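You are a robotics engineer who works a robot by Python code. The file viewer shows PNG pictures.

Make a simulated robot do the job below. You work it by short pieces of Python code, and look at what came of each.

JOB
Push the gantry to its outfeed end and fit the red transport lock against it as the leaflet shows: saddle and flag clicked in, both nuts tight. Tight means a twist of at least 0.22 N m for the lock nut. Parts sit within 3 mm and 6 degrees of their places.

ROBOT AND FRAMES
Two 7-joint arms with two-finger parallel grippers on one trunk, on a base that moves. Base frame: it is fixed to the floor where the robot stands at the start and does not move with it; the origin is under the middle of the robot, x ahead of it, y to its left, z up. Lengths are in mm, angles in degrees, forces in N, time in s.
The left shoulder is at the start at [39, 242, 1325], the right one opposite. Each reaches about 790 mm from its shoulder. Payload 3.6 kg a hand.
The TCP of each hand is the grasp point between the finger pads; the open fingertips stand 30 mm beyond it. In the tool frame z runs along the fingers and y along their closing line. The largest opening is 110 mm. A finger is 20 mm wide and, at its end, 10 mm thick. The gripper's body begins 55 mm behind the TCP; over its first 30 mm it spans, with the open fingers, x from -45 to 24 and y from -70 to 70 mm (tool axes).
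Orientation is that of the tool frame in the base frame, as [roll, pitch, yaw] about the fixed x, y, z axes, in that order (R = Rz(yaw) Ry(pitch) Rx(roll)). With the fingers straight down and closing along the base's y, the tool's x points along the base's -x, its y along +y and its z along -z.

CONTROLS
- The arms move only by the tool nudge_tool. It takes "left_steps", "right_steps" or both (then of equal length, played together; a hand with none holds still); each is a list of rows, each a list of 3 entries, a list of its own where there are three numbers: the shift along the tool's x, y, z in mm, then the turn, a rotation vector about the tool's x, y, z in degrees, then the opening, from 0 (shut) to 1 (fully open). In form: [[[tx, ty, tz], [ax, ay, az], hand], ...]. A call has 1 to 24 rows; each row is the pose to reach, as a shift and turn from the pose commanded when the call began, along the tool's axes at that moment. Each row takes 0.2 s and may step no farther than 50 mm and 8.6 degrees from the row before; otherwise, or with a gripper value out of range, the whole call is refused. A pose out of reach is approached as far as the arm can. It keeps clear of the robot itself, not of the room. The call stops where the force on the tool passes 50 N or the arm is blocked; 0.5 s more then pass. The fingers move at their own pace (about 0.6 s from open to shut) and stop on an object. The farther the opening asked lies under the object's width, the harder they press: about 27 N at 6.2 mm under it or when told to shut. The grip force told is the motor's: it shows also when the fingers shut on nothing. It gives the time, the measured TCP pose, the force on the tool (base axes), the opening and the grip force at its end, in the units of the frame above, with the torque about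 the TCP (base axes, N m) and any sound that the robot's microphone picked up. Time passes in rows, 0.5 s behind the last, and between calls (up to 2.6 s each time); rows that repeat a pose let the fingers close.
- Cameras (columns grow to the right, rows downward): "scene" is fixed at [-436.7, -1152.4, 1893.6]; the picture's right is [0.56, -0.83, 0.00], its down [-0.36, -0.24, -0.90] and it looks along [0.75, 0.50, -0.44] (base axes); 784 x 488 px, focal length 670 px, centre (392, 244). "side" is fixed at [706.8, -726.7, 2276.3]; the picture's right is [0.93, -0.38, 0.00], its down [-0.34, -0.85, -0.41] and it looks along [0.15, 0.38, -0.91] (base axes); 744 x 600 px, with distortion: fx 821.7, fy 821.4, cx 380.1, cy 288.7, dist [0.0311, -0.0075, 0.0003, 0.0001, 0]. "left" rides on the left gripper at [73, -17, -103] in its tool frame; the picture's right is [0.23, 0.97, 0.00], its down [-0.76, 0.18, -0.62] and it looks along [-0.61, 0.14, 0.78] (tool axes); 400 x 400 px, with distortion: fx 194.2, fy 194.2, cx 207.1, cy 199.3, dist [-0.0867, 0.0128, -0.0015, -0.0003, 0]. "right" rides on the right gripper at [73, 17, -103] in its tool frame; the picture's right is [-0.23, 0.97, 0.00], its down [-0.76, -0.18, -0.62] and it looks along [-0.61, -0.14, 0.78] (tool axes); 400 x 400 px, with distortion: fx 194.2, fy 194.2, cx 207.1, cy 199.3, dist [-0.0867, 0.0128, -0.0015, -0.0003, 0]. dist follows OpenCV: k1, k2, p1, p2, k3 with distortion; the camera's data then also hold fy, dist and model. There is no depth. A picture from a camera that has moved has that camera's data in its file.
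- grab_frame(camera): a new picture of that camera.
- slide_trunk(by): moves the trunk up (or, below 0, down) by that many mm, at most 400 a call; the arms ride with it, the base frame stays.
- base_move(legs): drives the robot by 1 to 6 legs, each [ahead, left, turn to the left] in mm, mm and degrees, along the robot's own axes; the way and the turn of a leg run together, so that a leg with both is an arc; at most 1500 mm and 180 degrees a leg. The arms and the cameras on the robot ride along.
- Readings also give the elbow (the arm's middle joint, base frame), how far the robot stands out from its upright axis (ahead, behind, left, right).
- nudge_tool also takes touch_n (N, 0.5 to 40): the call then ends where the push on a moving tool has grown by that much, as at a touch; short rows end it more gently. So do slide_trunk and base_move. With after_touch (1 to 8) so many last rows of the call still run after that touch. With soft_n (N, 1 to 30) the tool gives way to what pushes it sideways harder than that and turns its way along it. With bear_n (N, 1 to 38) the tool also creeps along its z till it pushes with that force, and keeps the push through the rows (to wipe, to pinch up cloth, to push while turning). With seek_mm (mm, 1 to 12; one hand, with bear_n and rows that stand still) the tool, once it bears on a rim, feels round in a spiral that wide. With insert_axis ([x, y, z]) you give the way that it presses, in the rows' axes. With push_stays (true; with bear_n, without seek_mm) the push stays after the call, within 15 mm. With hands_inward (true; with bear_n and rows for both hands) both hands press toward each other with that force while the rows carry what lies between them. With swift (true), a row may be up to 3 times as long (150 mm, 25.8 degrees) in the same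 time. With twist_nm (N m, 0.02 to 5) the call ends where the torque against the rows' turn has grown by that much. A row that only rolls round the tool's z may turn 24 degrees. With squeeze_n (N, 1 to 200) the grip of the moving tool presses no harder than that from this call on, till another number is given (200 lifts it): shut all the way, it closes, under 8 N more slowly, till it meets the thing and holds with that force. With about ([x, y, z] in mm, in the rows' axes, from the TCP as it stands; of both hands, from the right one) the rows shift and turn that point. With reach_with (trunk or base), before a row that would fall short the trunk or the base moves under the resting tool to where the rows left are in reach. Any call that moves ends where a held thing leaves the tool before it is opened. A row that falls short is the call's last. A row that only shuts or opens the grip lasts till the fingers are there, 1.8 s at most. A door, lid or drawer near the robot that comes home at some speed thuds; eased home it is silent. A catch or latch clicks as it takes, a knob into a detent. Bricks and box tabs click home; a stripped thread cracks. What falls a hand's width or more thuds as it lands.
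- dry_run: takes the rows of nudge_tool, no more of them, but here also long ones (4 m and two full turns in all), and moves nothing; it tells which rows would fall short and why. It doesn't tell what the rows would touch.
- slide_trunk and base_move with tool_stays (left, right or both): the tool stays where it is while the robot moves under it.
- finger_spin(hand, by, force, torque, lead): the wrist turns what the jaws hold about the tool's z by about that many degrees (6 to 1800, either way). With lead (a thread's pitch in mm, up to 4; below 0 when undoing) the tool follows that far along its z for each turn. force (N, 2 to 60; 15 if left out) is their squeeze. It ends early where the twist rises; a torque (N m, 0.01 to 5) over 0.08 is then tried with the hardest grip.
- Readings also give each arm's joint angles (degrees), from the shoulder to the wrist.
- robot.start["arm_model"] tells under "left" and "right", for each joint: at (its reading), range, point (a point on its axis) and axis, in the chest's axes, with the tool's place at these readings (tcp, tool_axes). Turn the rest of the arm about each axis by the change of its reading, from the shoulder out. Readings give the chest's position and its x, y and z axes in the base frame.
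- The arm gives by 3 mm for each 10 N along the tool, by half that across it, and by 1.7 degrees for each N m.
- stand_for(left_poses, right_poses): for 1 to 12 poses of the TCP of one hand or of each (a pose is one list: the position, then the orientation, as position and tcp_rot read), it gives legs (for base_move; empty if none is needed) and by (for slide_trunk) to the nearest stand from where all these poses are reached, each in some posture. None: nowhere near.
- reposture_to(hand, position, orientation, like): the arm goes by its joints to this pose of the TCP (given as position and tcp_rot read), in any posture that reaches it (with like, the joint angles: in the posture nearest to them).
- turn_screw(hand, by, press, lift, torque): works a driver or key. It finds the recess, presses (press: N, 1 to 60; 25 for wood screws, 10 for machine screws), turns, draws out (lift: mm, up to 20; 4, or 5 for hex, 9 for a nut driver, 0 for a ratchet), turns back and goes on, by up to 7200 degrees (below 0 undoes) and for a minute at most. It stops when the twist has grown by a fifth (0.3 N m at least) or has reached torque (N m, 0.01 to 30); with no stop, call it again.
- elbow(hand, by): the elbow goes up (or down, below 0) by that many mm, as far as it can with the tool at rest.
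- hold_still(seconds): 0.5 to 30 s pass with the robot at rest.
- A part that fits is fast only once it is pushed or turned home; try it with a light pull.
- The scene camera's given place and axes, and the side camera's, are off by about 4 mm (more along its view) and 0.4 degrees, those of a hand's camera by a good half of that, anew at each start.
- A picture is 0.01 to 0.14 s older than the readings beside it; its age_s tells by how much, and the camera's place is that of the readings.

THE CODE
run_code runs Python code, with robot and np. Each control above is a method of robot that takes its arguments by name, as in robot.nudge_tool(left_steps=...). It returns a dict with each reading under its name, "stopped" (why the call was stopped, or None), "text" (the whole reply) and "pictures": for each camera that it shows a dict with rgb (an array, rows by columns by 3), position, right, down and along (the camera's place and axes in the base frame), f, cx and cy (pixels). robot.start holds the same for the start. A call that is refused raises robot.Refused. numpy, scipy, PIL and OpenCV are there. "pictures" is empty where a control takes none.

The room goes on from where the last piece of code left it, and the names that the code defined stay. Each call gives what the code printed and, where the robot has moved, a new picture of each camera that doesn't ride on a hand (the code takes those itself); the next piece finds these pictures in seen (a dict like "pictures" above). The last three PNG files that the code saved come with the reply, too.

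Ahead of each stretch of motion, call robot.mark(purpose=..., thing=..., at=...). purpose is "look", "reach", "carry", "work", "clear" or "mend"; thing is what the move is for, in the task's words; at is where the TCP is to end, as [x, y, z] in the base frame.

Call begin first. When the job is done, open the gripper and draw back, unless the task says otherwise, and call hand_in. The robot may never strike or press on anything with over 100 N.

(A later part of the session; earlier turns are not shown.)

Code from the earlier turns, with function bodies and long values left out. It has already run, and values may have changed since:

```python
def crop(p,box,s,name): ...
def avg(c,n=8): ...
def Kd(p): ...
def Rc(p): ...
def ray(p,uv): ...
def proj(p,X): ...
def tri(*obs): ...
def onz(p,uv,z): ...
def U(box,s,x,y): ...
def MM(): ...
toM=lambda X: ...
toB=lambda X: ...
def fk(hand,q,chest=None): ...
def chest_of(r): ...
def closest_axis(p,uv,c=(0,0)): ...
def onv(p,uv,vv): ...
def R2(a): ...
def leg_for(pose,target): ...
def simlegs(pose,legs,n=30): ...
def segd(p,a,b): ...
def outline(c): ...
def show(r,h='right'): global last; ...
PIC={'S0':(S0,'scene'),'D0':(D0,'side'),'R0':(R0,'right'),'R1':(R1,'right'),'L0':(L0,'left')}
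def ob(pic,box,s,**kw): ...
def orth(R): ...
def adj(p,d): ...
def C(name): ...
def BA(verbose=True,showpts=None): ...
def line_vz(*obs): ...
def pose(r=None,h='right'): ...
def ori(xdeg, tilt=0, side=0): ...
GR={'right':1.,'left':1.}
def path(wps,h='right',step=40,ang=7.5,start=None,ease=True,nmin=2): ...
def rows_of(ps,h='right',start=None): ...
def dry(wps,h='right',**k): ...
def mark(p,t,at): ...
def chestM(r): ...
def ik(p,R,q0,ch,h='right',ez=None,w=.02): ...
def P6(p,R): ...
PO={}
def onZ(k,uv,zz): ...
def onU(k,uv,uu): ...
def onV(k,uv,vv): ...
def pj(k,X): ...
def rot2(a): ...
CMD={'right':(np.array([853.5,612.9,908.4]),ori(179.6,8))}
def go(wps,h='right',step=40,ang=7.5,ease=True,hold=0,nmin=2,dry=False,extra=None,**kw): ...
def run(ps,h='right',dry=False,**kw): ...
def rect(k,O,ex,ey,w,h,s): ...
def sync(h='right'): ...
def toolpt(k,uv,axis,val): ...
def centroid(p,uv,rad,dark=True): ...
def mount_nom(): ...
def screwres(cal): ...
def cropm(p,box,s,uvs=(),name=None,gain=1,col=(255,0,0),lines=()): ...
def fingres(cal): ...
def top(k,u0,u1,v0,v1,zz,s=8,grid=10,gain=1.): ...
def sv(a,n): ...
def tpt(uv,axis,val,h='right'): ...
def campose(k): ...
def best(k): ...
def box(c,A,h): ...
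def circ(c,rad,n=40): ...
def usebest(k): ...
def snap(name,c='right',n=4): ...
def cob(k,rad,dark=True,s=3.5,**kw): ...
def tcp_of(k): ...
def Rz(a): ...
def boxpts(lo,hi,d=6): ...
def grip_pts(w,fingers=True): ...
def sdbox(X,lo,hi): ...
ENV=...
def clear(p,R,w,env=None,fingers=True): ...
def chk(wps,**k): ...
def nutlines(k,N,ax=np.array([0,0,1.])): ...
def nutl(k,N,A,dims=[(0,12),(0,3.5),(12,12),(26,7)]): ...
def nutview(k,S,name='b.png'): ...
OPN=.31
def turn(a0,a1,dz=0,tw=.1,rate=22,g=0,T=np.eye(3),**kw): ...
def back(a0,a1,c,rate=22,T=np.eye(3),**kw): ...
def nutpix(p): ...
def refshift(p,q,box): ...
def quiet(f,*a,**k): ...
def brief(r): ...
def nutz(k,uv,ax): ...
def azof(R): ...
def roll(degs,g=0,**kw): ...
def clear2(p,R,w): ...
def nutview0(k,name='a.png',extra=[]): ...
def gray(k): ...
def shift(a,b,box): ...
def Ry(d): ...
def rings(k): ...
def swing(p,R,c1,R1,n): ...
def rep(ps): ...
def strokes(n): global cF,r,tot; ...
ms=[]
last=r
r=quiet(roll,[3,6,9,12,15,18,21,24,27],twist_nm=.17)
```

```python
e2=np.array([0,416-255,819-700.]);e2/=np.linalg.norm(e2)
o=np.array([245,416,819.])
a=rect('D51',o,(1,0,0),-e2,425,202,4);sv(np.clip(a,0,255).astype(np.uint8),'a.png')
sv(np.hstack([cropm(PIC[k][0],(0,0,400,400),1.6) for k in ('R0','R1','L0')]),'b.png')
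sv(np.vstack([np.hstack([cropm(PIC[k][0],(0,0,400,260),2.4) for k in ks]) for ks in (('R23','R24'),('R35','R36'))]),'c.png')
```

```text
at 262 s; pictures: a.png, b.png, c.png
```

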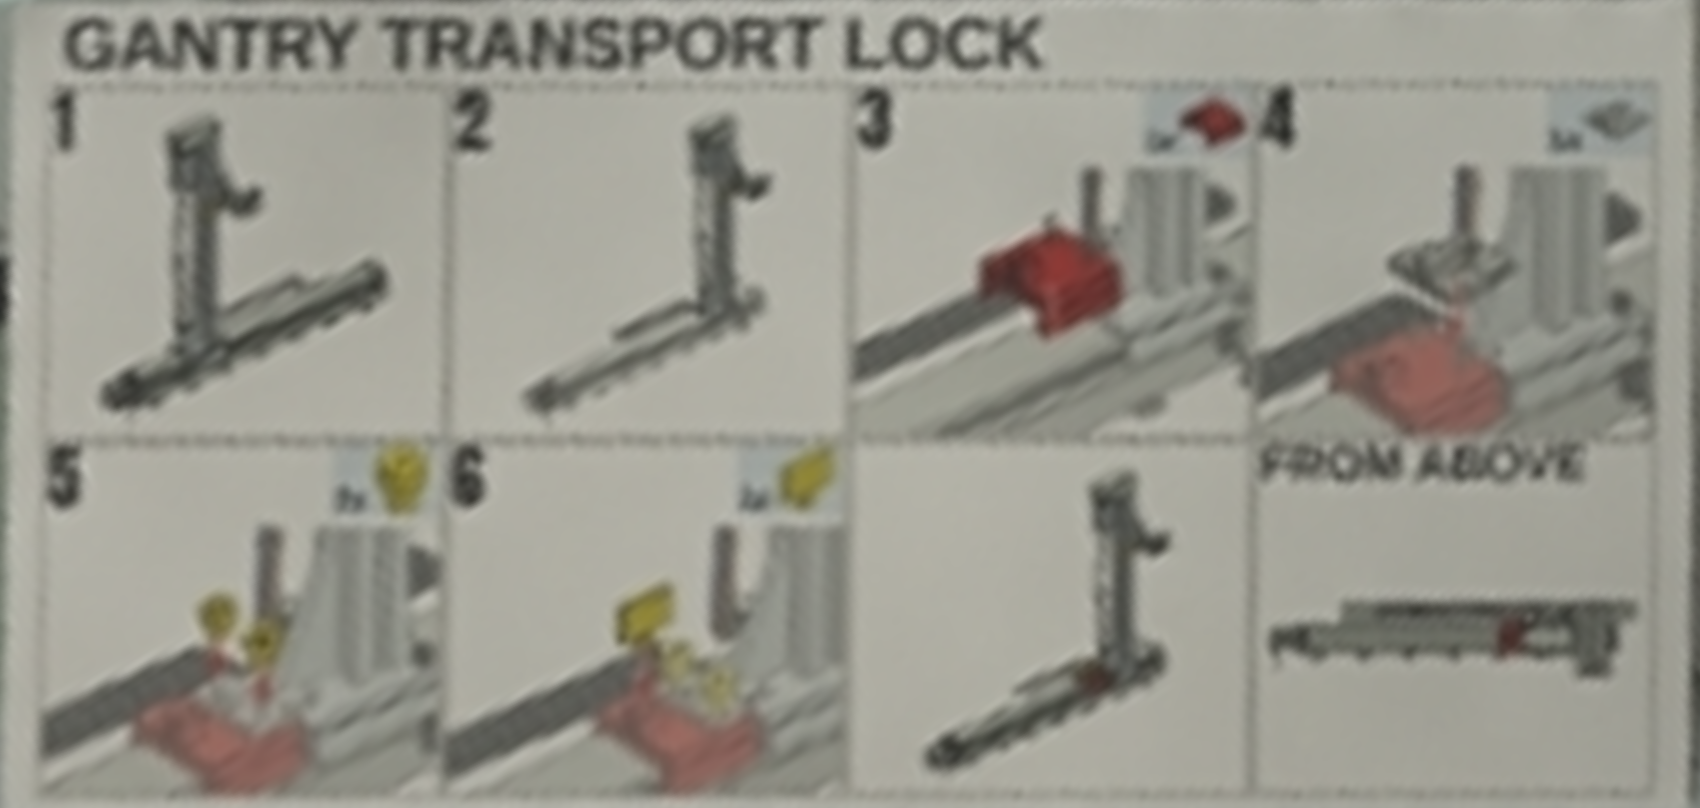

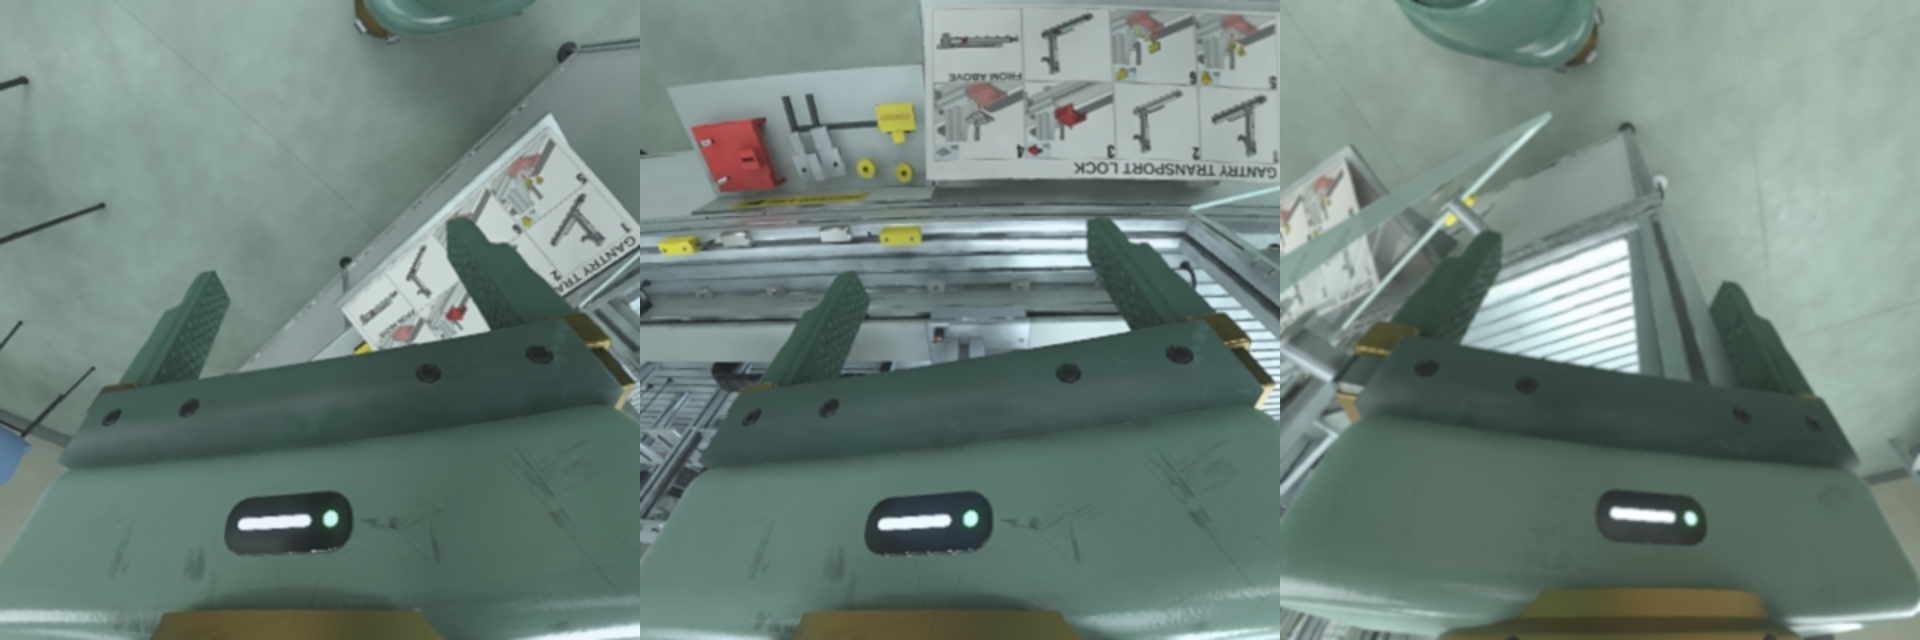

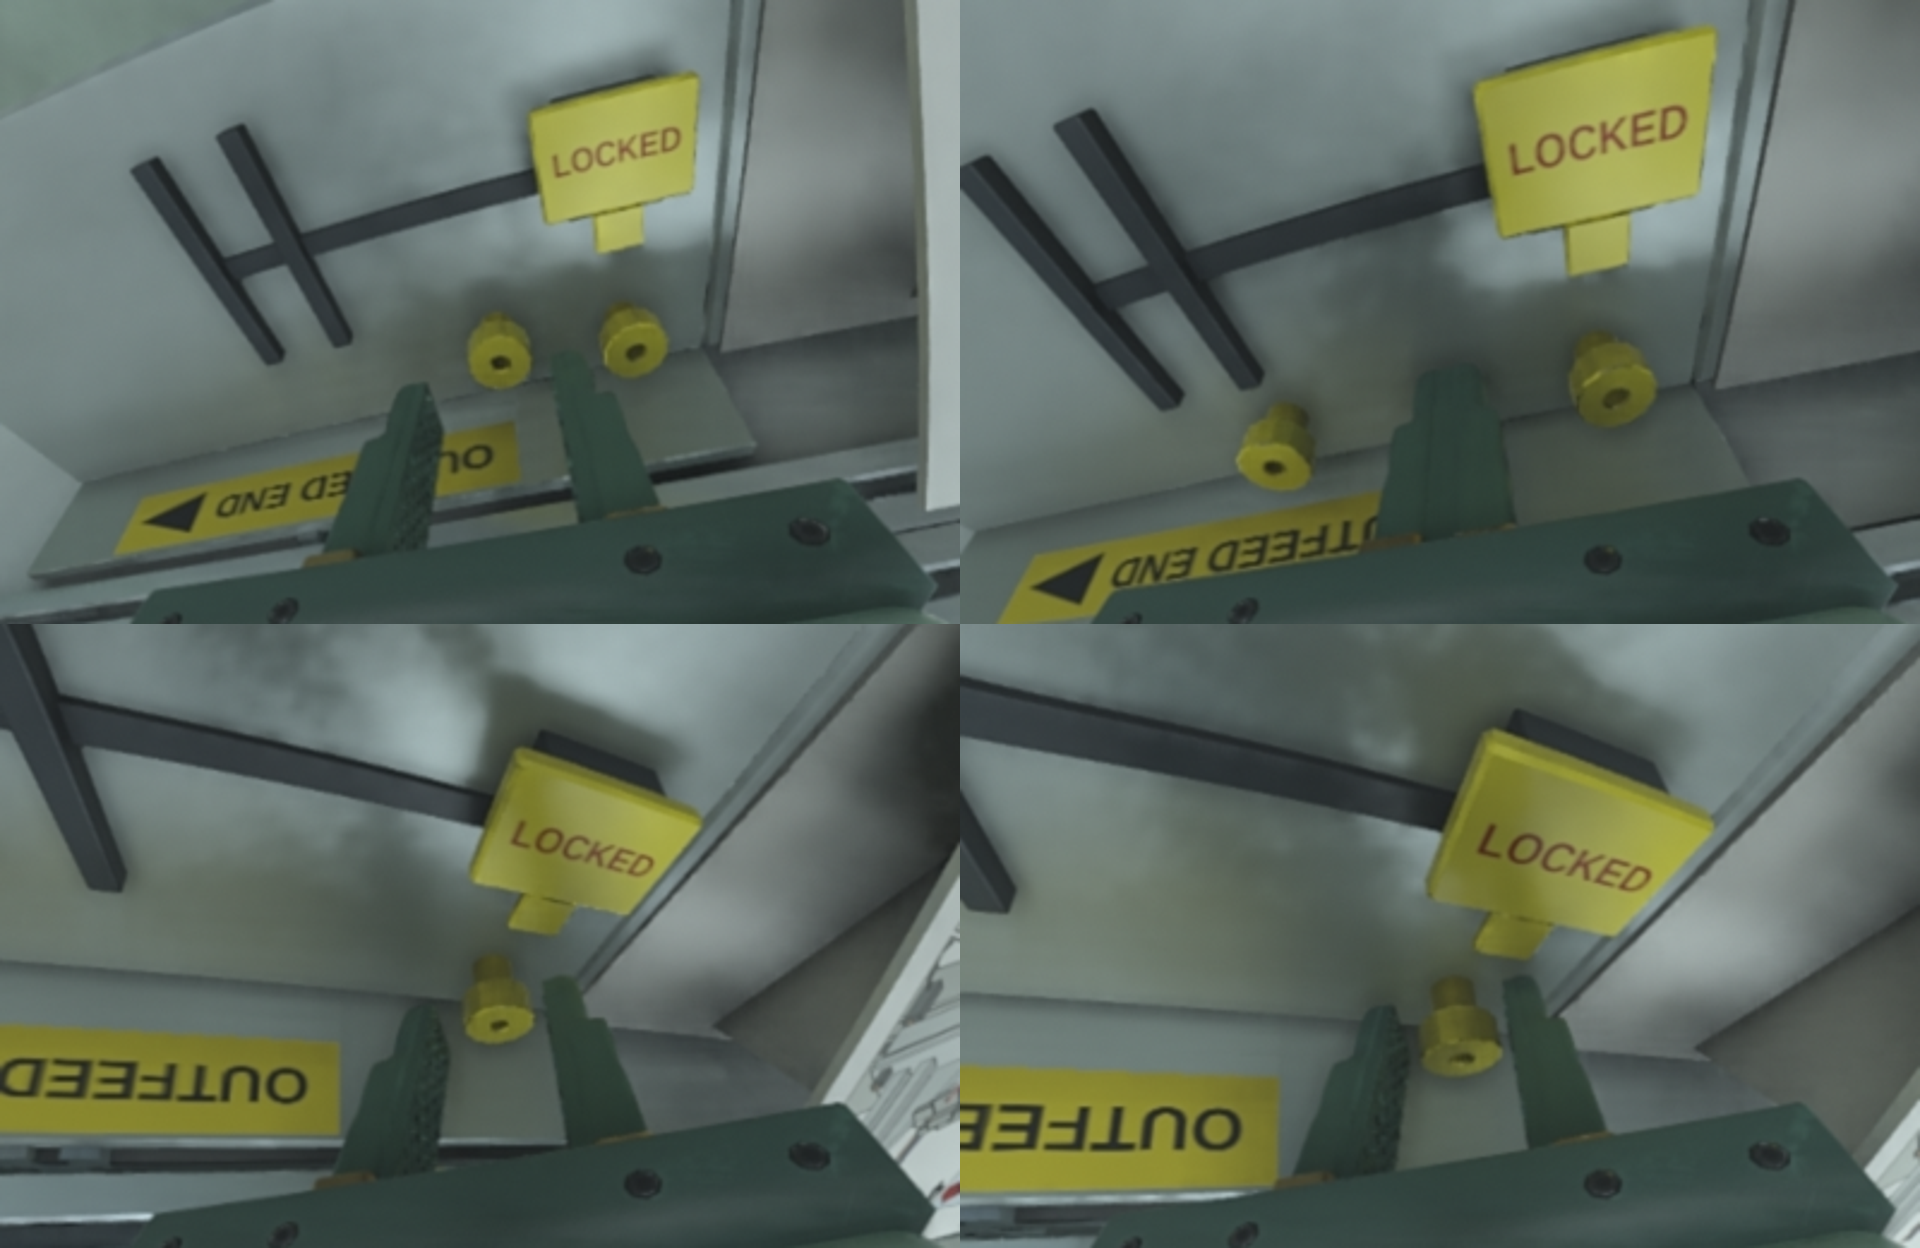

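```python
print(ENV)
CMD['right']=(PO['R48'][0].copy(),PO['R48'][1].copy())
p,R=CMD['right'];print(p,azof(R))
RF0=ori(270,45);F0=np.array([715.2,361.5,712.8]);GF=np.array([0,0,25.])
PF0=F0-RF0@GF;PRE=PF0-RF0[:,2]*30+[2,0,0];print(PF0,PRE)
R_a=R@Rz(4)
OF=56/110
head=[(p,R@Rz(2),0),(p,R_a,0),(p,R_a,OPN)]
wps=[(p+[-3,-3,24],R_a,OPN),((935,585,985),ori(192,6),.4),((810,440,925),ori(245,25),OF),((730,335,805),ori(268,42),OF),(PRE,RF0,OF)]
g0=GR['right'];GR['right']=OPN
ps=head+path(wps,start=(p,R_a),step=42,ang=7.8);GR['right']=g0
print(len(ps))
q=last['right_joint angles']
for P,Q,g in ps:
    X=P+grip_pts(max(g*110,23.5))@Q.T
    cb=np.where(X[:,2]<1100,np.hypot(X[:,0]-1032,X[:,1]-646)-7,np.hypot(X[:,0]-1029,X[:,1]-646)-14).min()
    q,e,J=ik(P,Q,q,chestM(last))
    print(P.round(),round(azof(Q)),clear(P,Q,g*110),'cab',round(cb),q.round(),round(e,2))
print(clear2(PF0,RF0,56))
d=run(ps,dry=True)
d=run(ps[3:]+[(PF0,RF0,OF)],dry=True)
```

```text
{'wall': ((0, 456, 0), (1400, 492, 842)), 'tray': ((236, 308, 690), (1024, 456, 697.5)), 'shelf': ((236, 243, 690), (675, 456, 698)), 'magL': ((757, 453, 840), (793, 473, 851)), 'magR': ((880, 453, 840), (916, 473, 851)), 'yelL': ((682, 458, 840), (730, 479, 860)), 'yelR': ((950, 458, 840), (998, 479, 860))}
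[976.24 634.84 944.36] 168.96981163564496
[715.2  343.82 730.48] [717.2  322.61 751.69]
22
[976. 635. 944.] 167 (np.float64(149.8), 'wall') cab 4 [  54.   41.  -43.   46.   85. -100.  141.] 0.0
[976. 635. 944.] 165 (np.float64(149.5), 'wall') cab 5 [  54.   41.  -43.   46.   85. -100.  143.] 0.0
[976. 635. 944.] 165 (np.float64(135.2), 'wall') cab 5 [  54.   41.  -43.   46.   85. -100.  143.] 0.0
[974. 633. 964.] 165 (np.float64(145.2), 'wall') cab 8 [  54.   43.  -43.   51.   87. -104.  147.] 0.0
[962. 619. 979.] 171 (np.float64(141.9), 'yelR') cab 24 [  51.   47.  -43.   62.   91. -108.  149.] 0.0
[953. 608. 983.] 178 (np.float64(135.4), 'yelR') cab 36 [  50.   48.  -44.   68.   92. -110.  147.] 0.0
[944. 596. 984.] 186 (np.float64(127.5), 'yelR') cab 50 [  48.   50.  -44.   73.   93. -111.  144.] 0.0
[933. 583. 985.] 193 (np.float64(118.8), 'yelR') cab 68 [  46.   51.  -45.   79.   93. -112.  142.] 0.0
[919. 566. 983.] 200 (np.float64(109.6), 'yelR') cab 91 [  44.   53.  -46.   86.   92. -112.  140.] 0.0
[904. 549. 979.] 207 (np.float64(101.3), 'yelR') cab 116 [  42.   54.  -47.   93.   90. -111.  138.] 0.0
[889. 532. 973.] 214 (np.float64(94.5), 'magR') cab 143 [  39.   55.  -48.   99.   86. -111.  137.] 0.0
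[873. 514. 965.] 221 (np.float64(83.3), 'magR') cab 169 [  37.   55.  -50.  105.   81. -109.  135.] 0.0
[857. 495. 956.] 228 (np.float64(73.2), 'magR') cab 196 [  34.   55.  -52.  110.   75. -109.  134.] 0.0
[839. 475. 945.] 235 (np.float64(63.2), 'magR') cab 224 [  32.   55.  -55.  115.   68. -108.  133.] 0.0
[820. 453. 933.] 242 (np.float64(50.1), 'magL') cab 249 [  29.   53.  -58.  119.   60. -107.  132.] 0.0
[800. 427. 916.] 248 (np.float64(34.8), 'magL') cab 277 [  26.   51.  -63.  121.   50. -107.  132.] 0.0
[780. 401. 894.] 254 (np.float64(30.4), 'magL') cab 306 [  23.   49.  -69.  122.   38. -104.  131.] 0.0
[762. 376. 869.] 260 (np.float64(49.1), 'wall') cab 333 [  21.   46.  -75.  120.   25. -101.  131.] 0.0
[746. 354. 840.] 264 (np.float64(44.3), 'leaf') cab 358 [ 19.  43. -81. 115.  13. -97. 132.] 0.0
[731. 336. 808.] 268 (np.float64(24.5), 'leaf') cab 379 [ 18.  39. -87. 107.   4. -94. 135.] 0.0
[721. 326. 771.] 270 (np.float64(12.9), 'leaf') cab 393 [ 17.  34. -90.  97.  -4. -89. 139.] 0.0
[717. 323. 752.] 270 (np.float64(4.2), 'leaf') cab 398 [ 17.  31. -92.  91.  -7. -87. 141.] 0.0
[('leaf', 3.2, [-10.0, 43.0, -26.0]), ('tray', 4.7, [10.0, 28.0, 30.0])]
22 rows: every row is in reach
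20 rows: every row is in reach
at 262 s; pictures: scene, side
```

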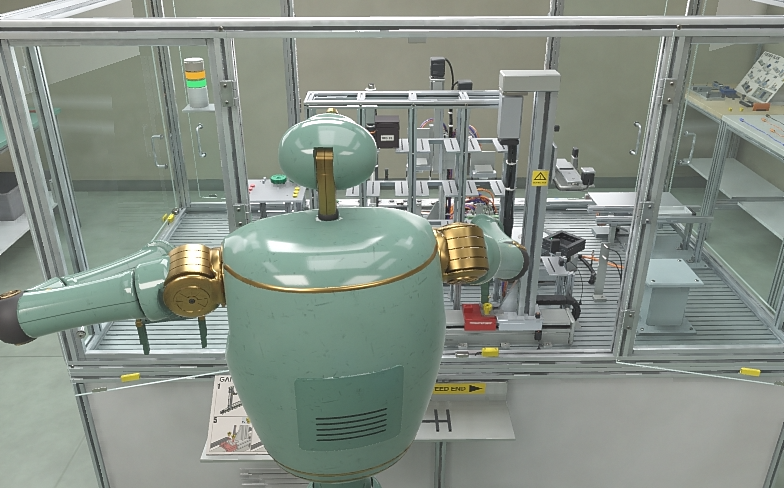

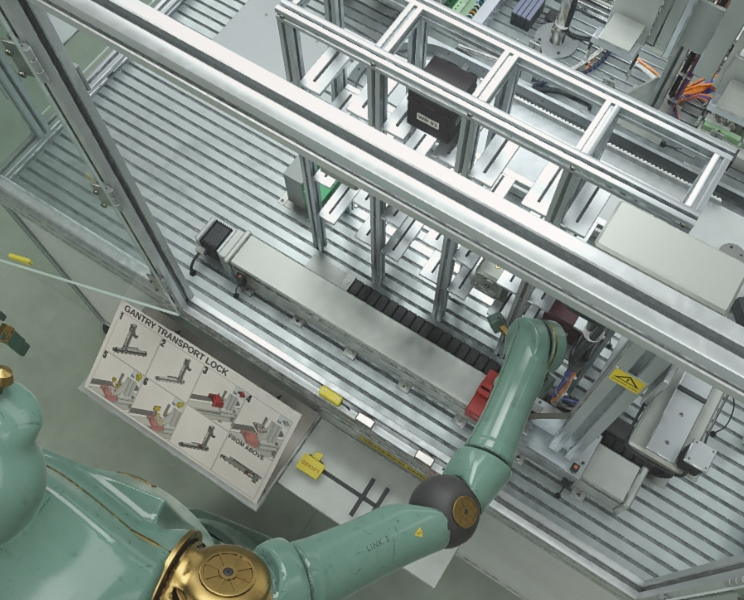

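```python
r=quiet(run,head[:2]);brief(r)
PRE=PF0-RF0[:,2]*32+[6,0,6]
wps=[(p+[-3,-3,24],R_a,OPN),((935,585,985),ori(192,6),.4),((812,438,932),ori(245,25),OF),((738,335,815),ori(268,42),OF),(PRE,RF0,OF)]
GR['right']=OPN
ps=[head[2]]+path(wps,start=(p,R_a),step=42,ang=7.8)
print(len(ps),min(clear(P,Q,g*110) for P,Q,g in ps))
mark('reach','flag',PF0)
r=run(ps)
snap('R49');k='R49';q=PIC[k][0]
def flagl(k,O,A):
    # O: centre of the shoulder line on the mid-plane, A: columns = across, toward the tab, face normal
    W,H,t=23.6,31.5,3.0;L=[]
    for s in (t,-t): L.append(np.array([[-W,0,s],[W,0,s],[W,-H,s],[-W,-H,s],[-W,0,s]]))
    for s in (2,-2): L.append(np.array([[-7.6,0,s],[-7.6,13.5,s],[7.6,13.5,s],[7.6,0,s]]))
    return [pj(k,O+l@A.T) for l in L]
FO=np.array([715.2,379,712.7])
box=(130,85,290,185)
sv(np.vstack([cropm(q,box,7,gain=1.3),cropm(q,box,7,gain=1.3,lines=flagl(k,FO,np.eye(3)),col=(0,255,255))]),'b.png')
sv(cropm(q,(0,0,400,400),3,gain=1.2),'a.png');print(PO[k][0],CMD['right'][0])
```

```text
t 262.7 P [975.6  635.39 944.4 ] az 166.0 F [-0.92  2.35  1.1 ] Tz 0.34 w 23.6 26.3 None  []
20 (np.float64(9.6), 'leaf')
t 267.5 stop: None | M [721.97 320.95 759.4 ] x [ 0.   -0.71 -0.71] z [-0.    0.71 -0.71] F [-0.47  0.2   0.7 ] T [ 0.01  0.04 -0.01] w 55.6 0.1
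   q [14.5, 32.9, -88.5, 93.7, -8.5, -86.5, 138.2] elb [ 961.  193. 1053.] base [602.61  24.53] 46.3 chest z 1327.9
   extra {"right joints allow a turn about the tool's z of": [100.0, -360.0]}
   meas-cmd [ 0.77 -0.25  0.29] [0.1  0.07 0.17]
[722.44 320.86 758.74] [721.2  321.19 759.11]
at 267 s; pictures: scene, side, b.png, a.png
```

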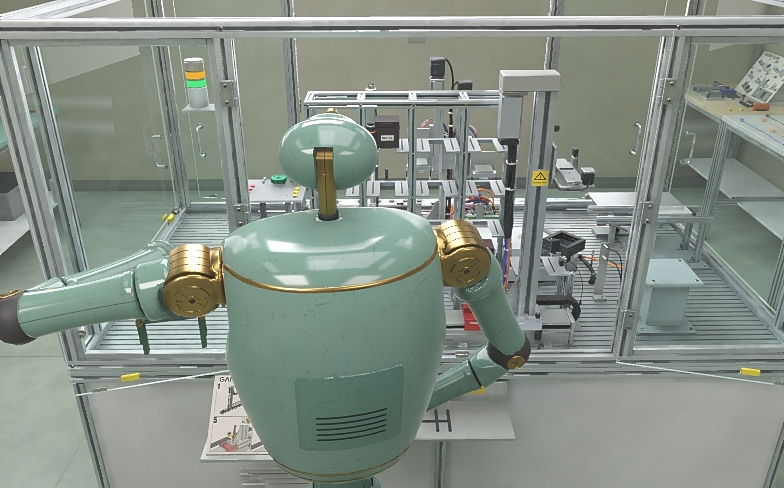

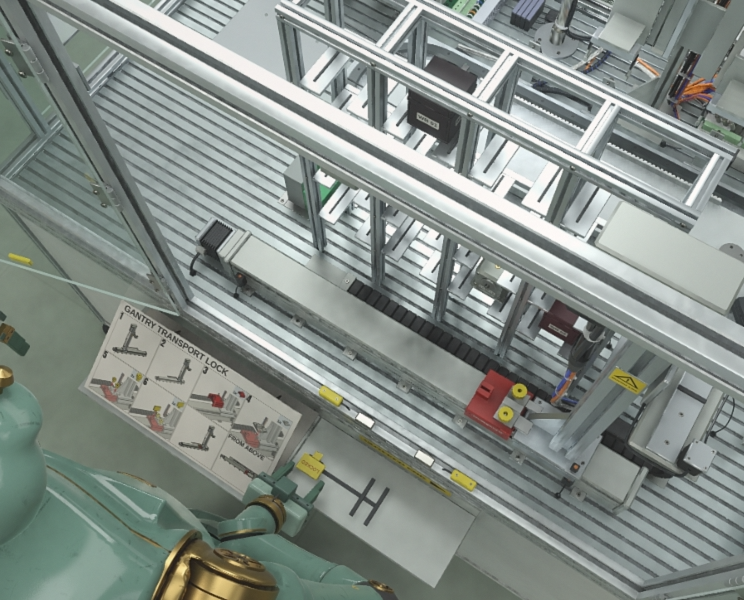

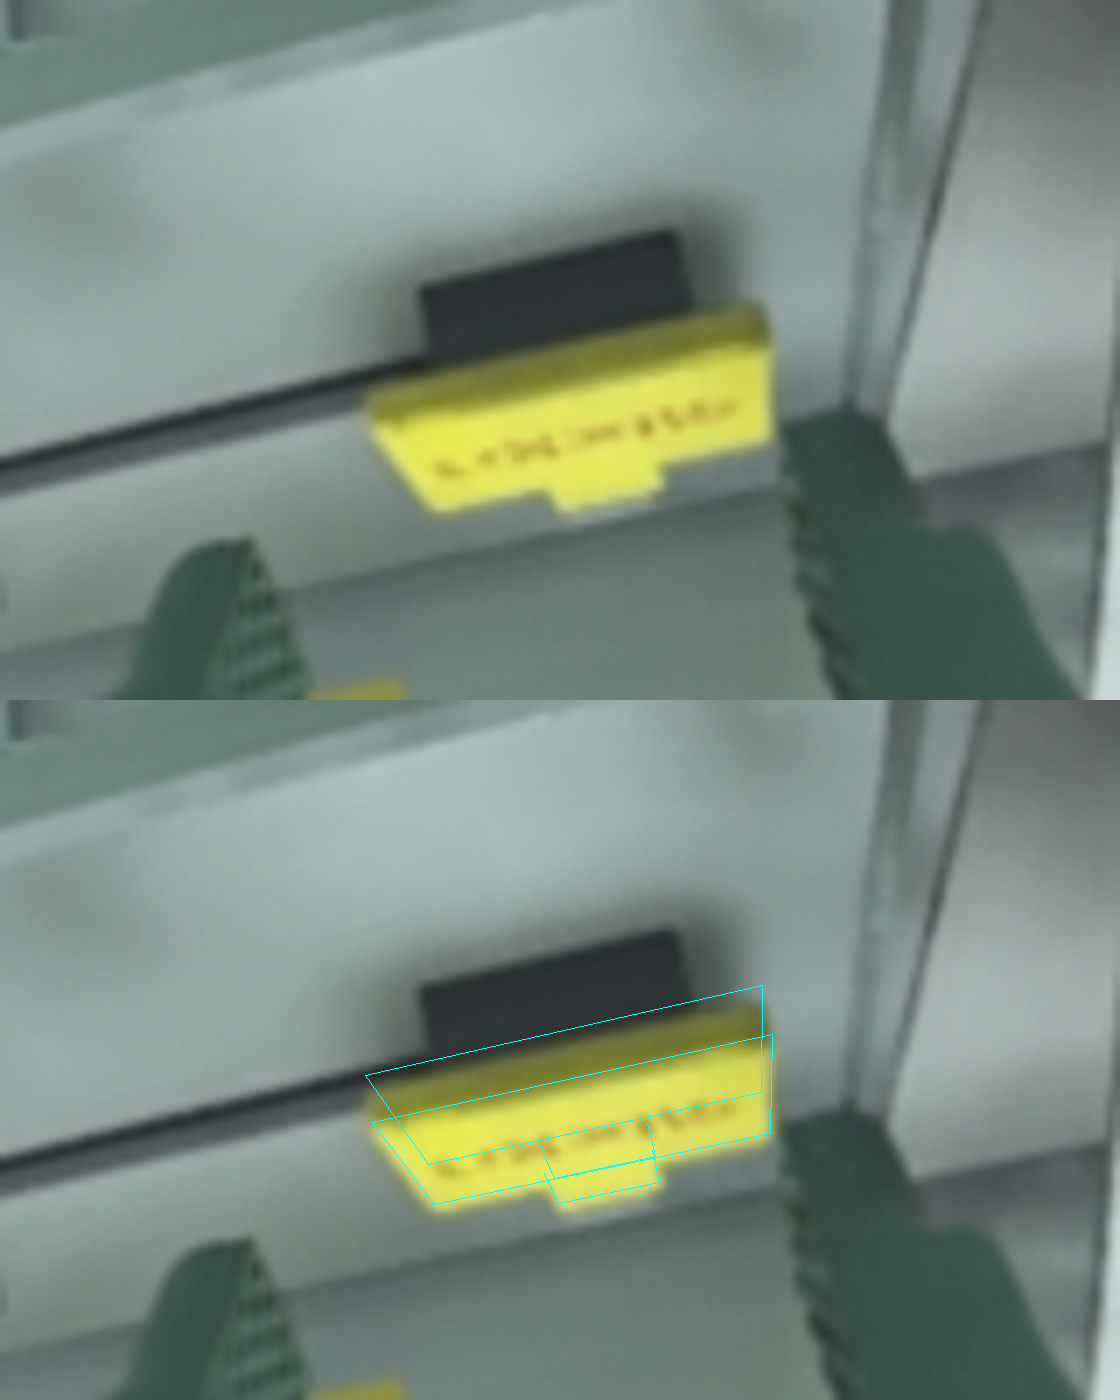

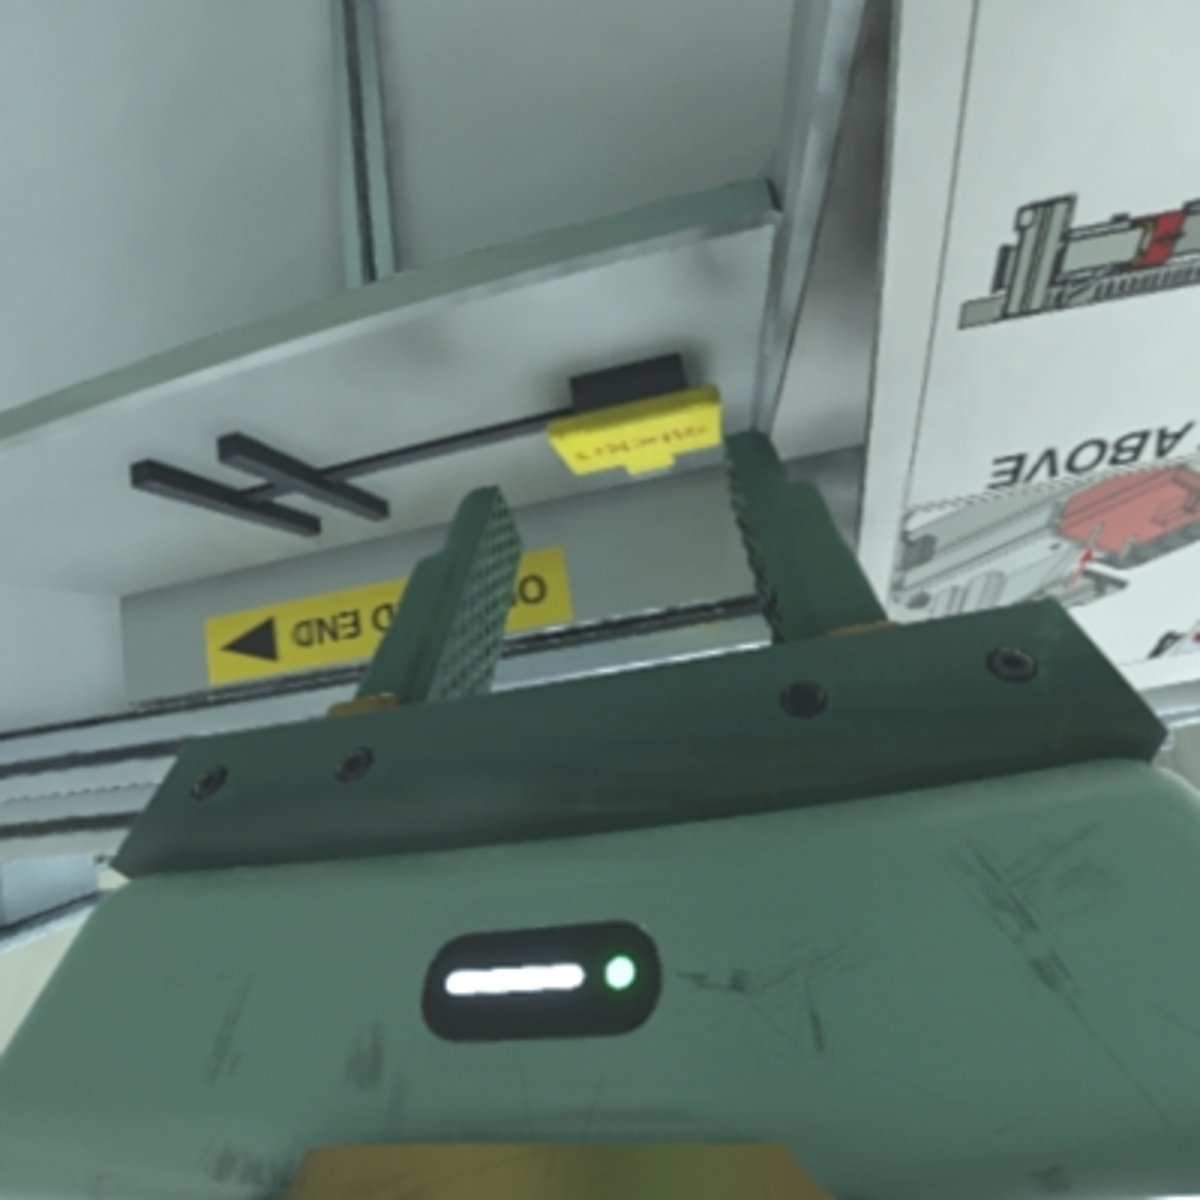

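```python
def rayM(k,uv):
    a=onZ(k,uv,0);c=toM(C(k)['position']);d=a-c;return c,d/np.linalg.norm(d)
def tri(obs):
    A=np.zeros((3,3));b=np.zeros(3)
    for k,uv in obs:
        c,d=rayM(k,uv);P=np.eye(3)-np.outer(d,d);A+=P;b+=P@c
    X=np.linalg.solve(A,b);return X,[np.round(pj(k,X)[0]-uv,1) for k,uv in obs]
u49=lambda x,y:np.array([130+x/7-.5,85+y/7-.5]);u36=lambda x,y:np.array([(x-960)/2.4-.5,(y-624)/2.4-.5]);u24=lambda x,y:np.array([(x-960)/2.4-.5,y/2.4-.5])
print('block foot',tri([('R49',u49(418,286)),('R36',u36(1517,709)),('R24',u24(1507,67))]))
print('flag top far R',tri([('R49',u49(436,514)),('R36',u36(1434,898)),('R24',u24(1502,238))]))
print('flag top far L',tri([('R49',u49(772,441)),('R36',u36(1620,937)),('R24',u24(1700,195))]))
print('flag top near L',tri([('R49',u49(772,338)),('R36',u36(1713,829)),('R24',u24(1716,32))]))
print('tab tip R',tri([('R49',u49(560,515)),('R36',u36(1480,949)),('R24',u24(1570,275))]))
print('tab tip L',tri([('R49',u49(664,491)),('R36',u36(1534,959)),('R24',u24(1629,263))]))
print('near bottom',onV('R49',u49(765,301),347.6),onV('R49',u49(366,393),347.6))
for v in (358,359,360): print('strip',v,onV('R49',u49(300,385),v),onV('R49',u49(303,401),v))
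print('strip edges from above',onZ('R24',u24(1450,173),701),onZ('R24',u24(1457,205),701))
n=np.array([0,-e2[2],e2[1]])
for xy in ((893,100),(878,330),(862,540)):
    c,d=rayM('R49',np.array(xy)/3-.5);t=(np.array([0,255,700.])-c)@n/(d@n);print('leaf',c+t*d)
sv(np.hstack([cropm(PIC['R49'][0],(235,100,330,230),8,gain=1.3),cropm(PIC['R49'][0],(90,140,185,270),8,gain=1.3)]),'a.png')
```

```text
block foot (array([730.54, 348.96, 699.73]), [array([0.7, 0.2]), array([-0.6, -1.1]), array([-0.4,  0.1])])
flag top far R (array([738.18, 378.25, 717.49]), [array([0.5, 0.1]), array([-1.9,  0.6]), array([ 0.3, -1.3])])
flag top far L (array([691.26, 378.61, 717.16]), [array([0.4, 0.1]), array([-1.2,  0.5]), array([ 0.3, -1.2])])
flag top near L (array([691.42, 348.85, 715.67]), [array([0.3, 0.1]), array([-0.4,  0.2]), array([-0.3, -0.4])])
tab tip R (array([722.42, 391.63, 716.77]), [array([ 0.4, -0. ]), array([-1.8,  1.2]), array([ 0.4, -1.7])])
tab tip L (array([707.02, 392.39, 716.15]), [array([ 0.2, -0. ]), array([-1.3,  0.8]), array([ 0.5, -1.3])])
near bottom [691.68 347.6  711.55] [739.08 347.6  711.81]
strip 358 [749.75 358.   703.85] [749.66 358.   706.07]
strip 359 [750.03 359.   703.37] [749.94 359.   705.6 ]
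strip 360 [750.31 360.   702.88] [750.21 360.   705.12]
strip edges from above [747.67 366.95 701.  ] [747.67 374.79 701.  ]
leaf [667.4  270.73 711.63]
leaf [667.53 297.38 731.32]
leaf [667.07 337.8  761.2 ]
at 267 s; pictures: a.png
```

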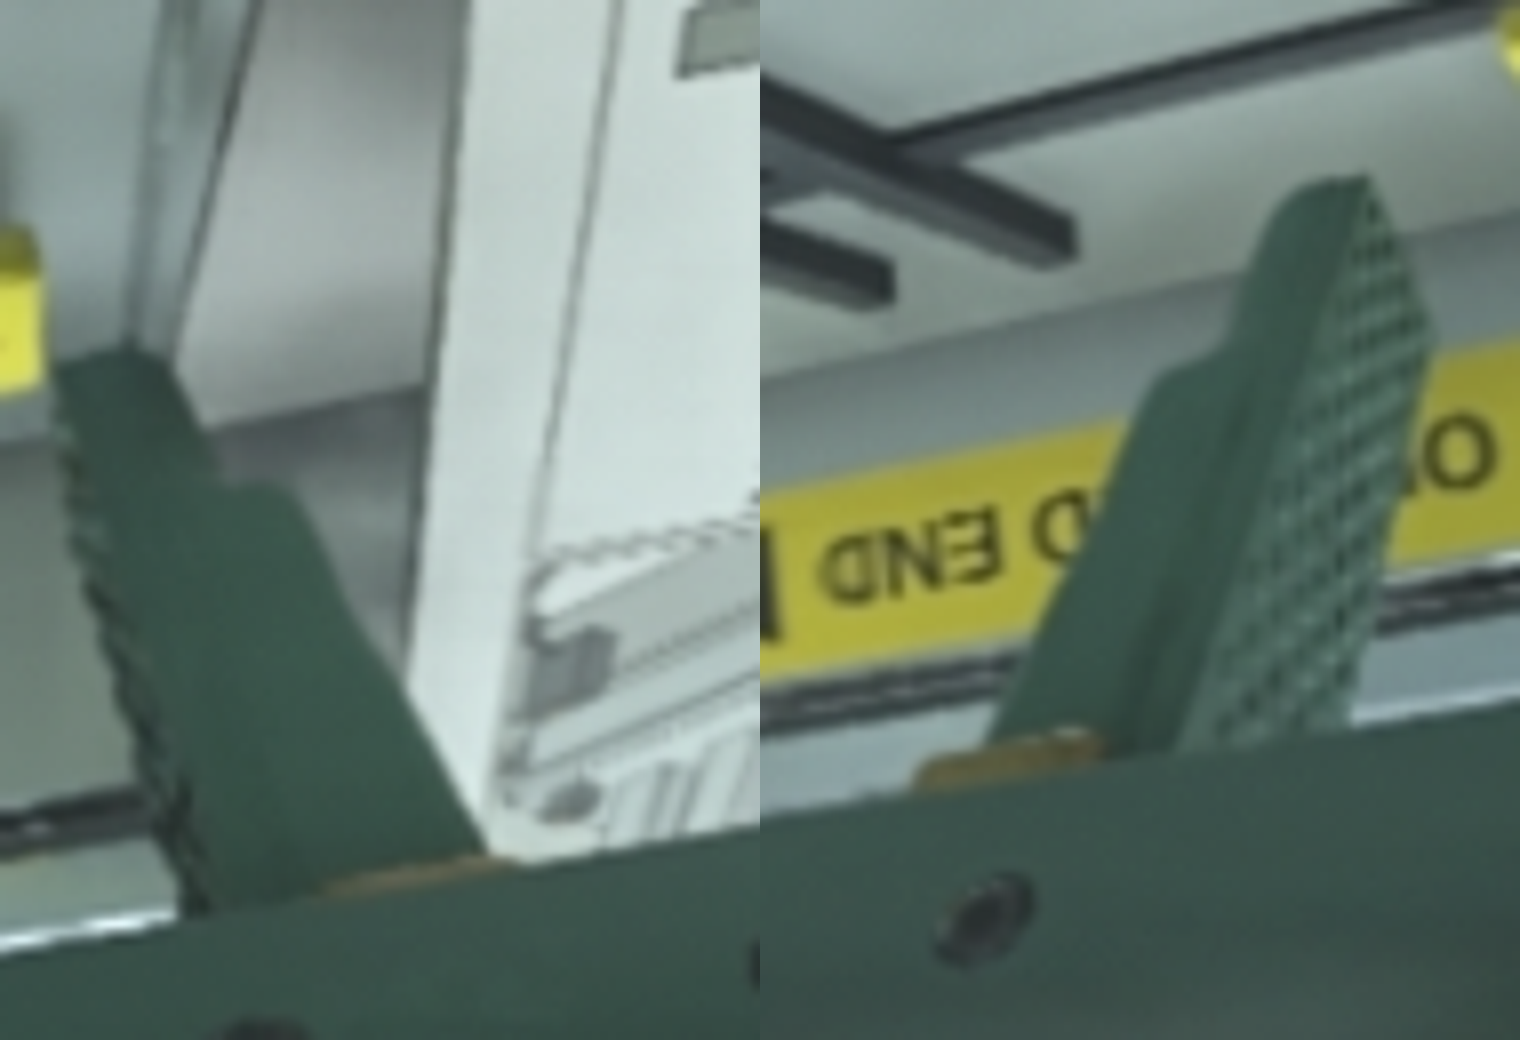

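```python
F0=np.array([714.4,362.5,714.3]);PF0=F0-RF0@np.array([0,0,24.6])
r=go([(PF0-RF0[:,2]*16+[.6,0,.8],RF0,OF),(PF0,RF0,OF)],step=14)
snap('R50');k='R50';q=PIC[k][0]
def flagl(k,O,A):
    W,H,t=23.7,30.5,2.0;L=[]
    for s in (t,-t): L.append(np.array([[-7.6,0,s],[-7.6,13.7,s],[7.6,13.7,s],[7.6,0,s],[W,0,s],[W,-H,s],[-W,-H,s],[-W,0,s],[-7.6,0,s]]))
    return [pj(k,O+l@A.T) for l in L]
FO=np.array([715.0,378.6,714.2]);box=(130,115,290,205)
sv(np.vstack([cropm(q,box,8,gain=1.2),cropm(q,box,8,gain=1.2,lines=flagl(k,FO,np.eye(3)),col=(0,255,255))]),'b.png');print(PO[k][0],CMD['right'][0])
```

```text
t 268.8 stop: None | M [715.13 344.87 731.5 ] x [ 0.01 -0.7  -0.71] z [-0.    0.71 -0.7 ] F [0.56 0.46 0.  ] T [-0.02 -0.01  0.01] w 55.6 0.1
   q [17.0, 29.0, -88.8, 84.0, -9.8, -79.9, 138.0] elb [ 941.  204. 1049.] base [602.61  24.53] 46.3 chest z 1327.9
   extra {"right joints allow a turn about the tool's z of": [100.0, -350.0]}
   meas-cmd [ 0.73 -0.24 -0.19] [ 0.2  -0.14  0.26]
[716.06 345.09 731.41] [714.4  345.11 731.69]
at 269 s; pictures: scene, side, b.png
```

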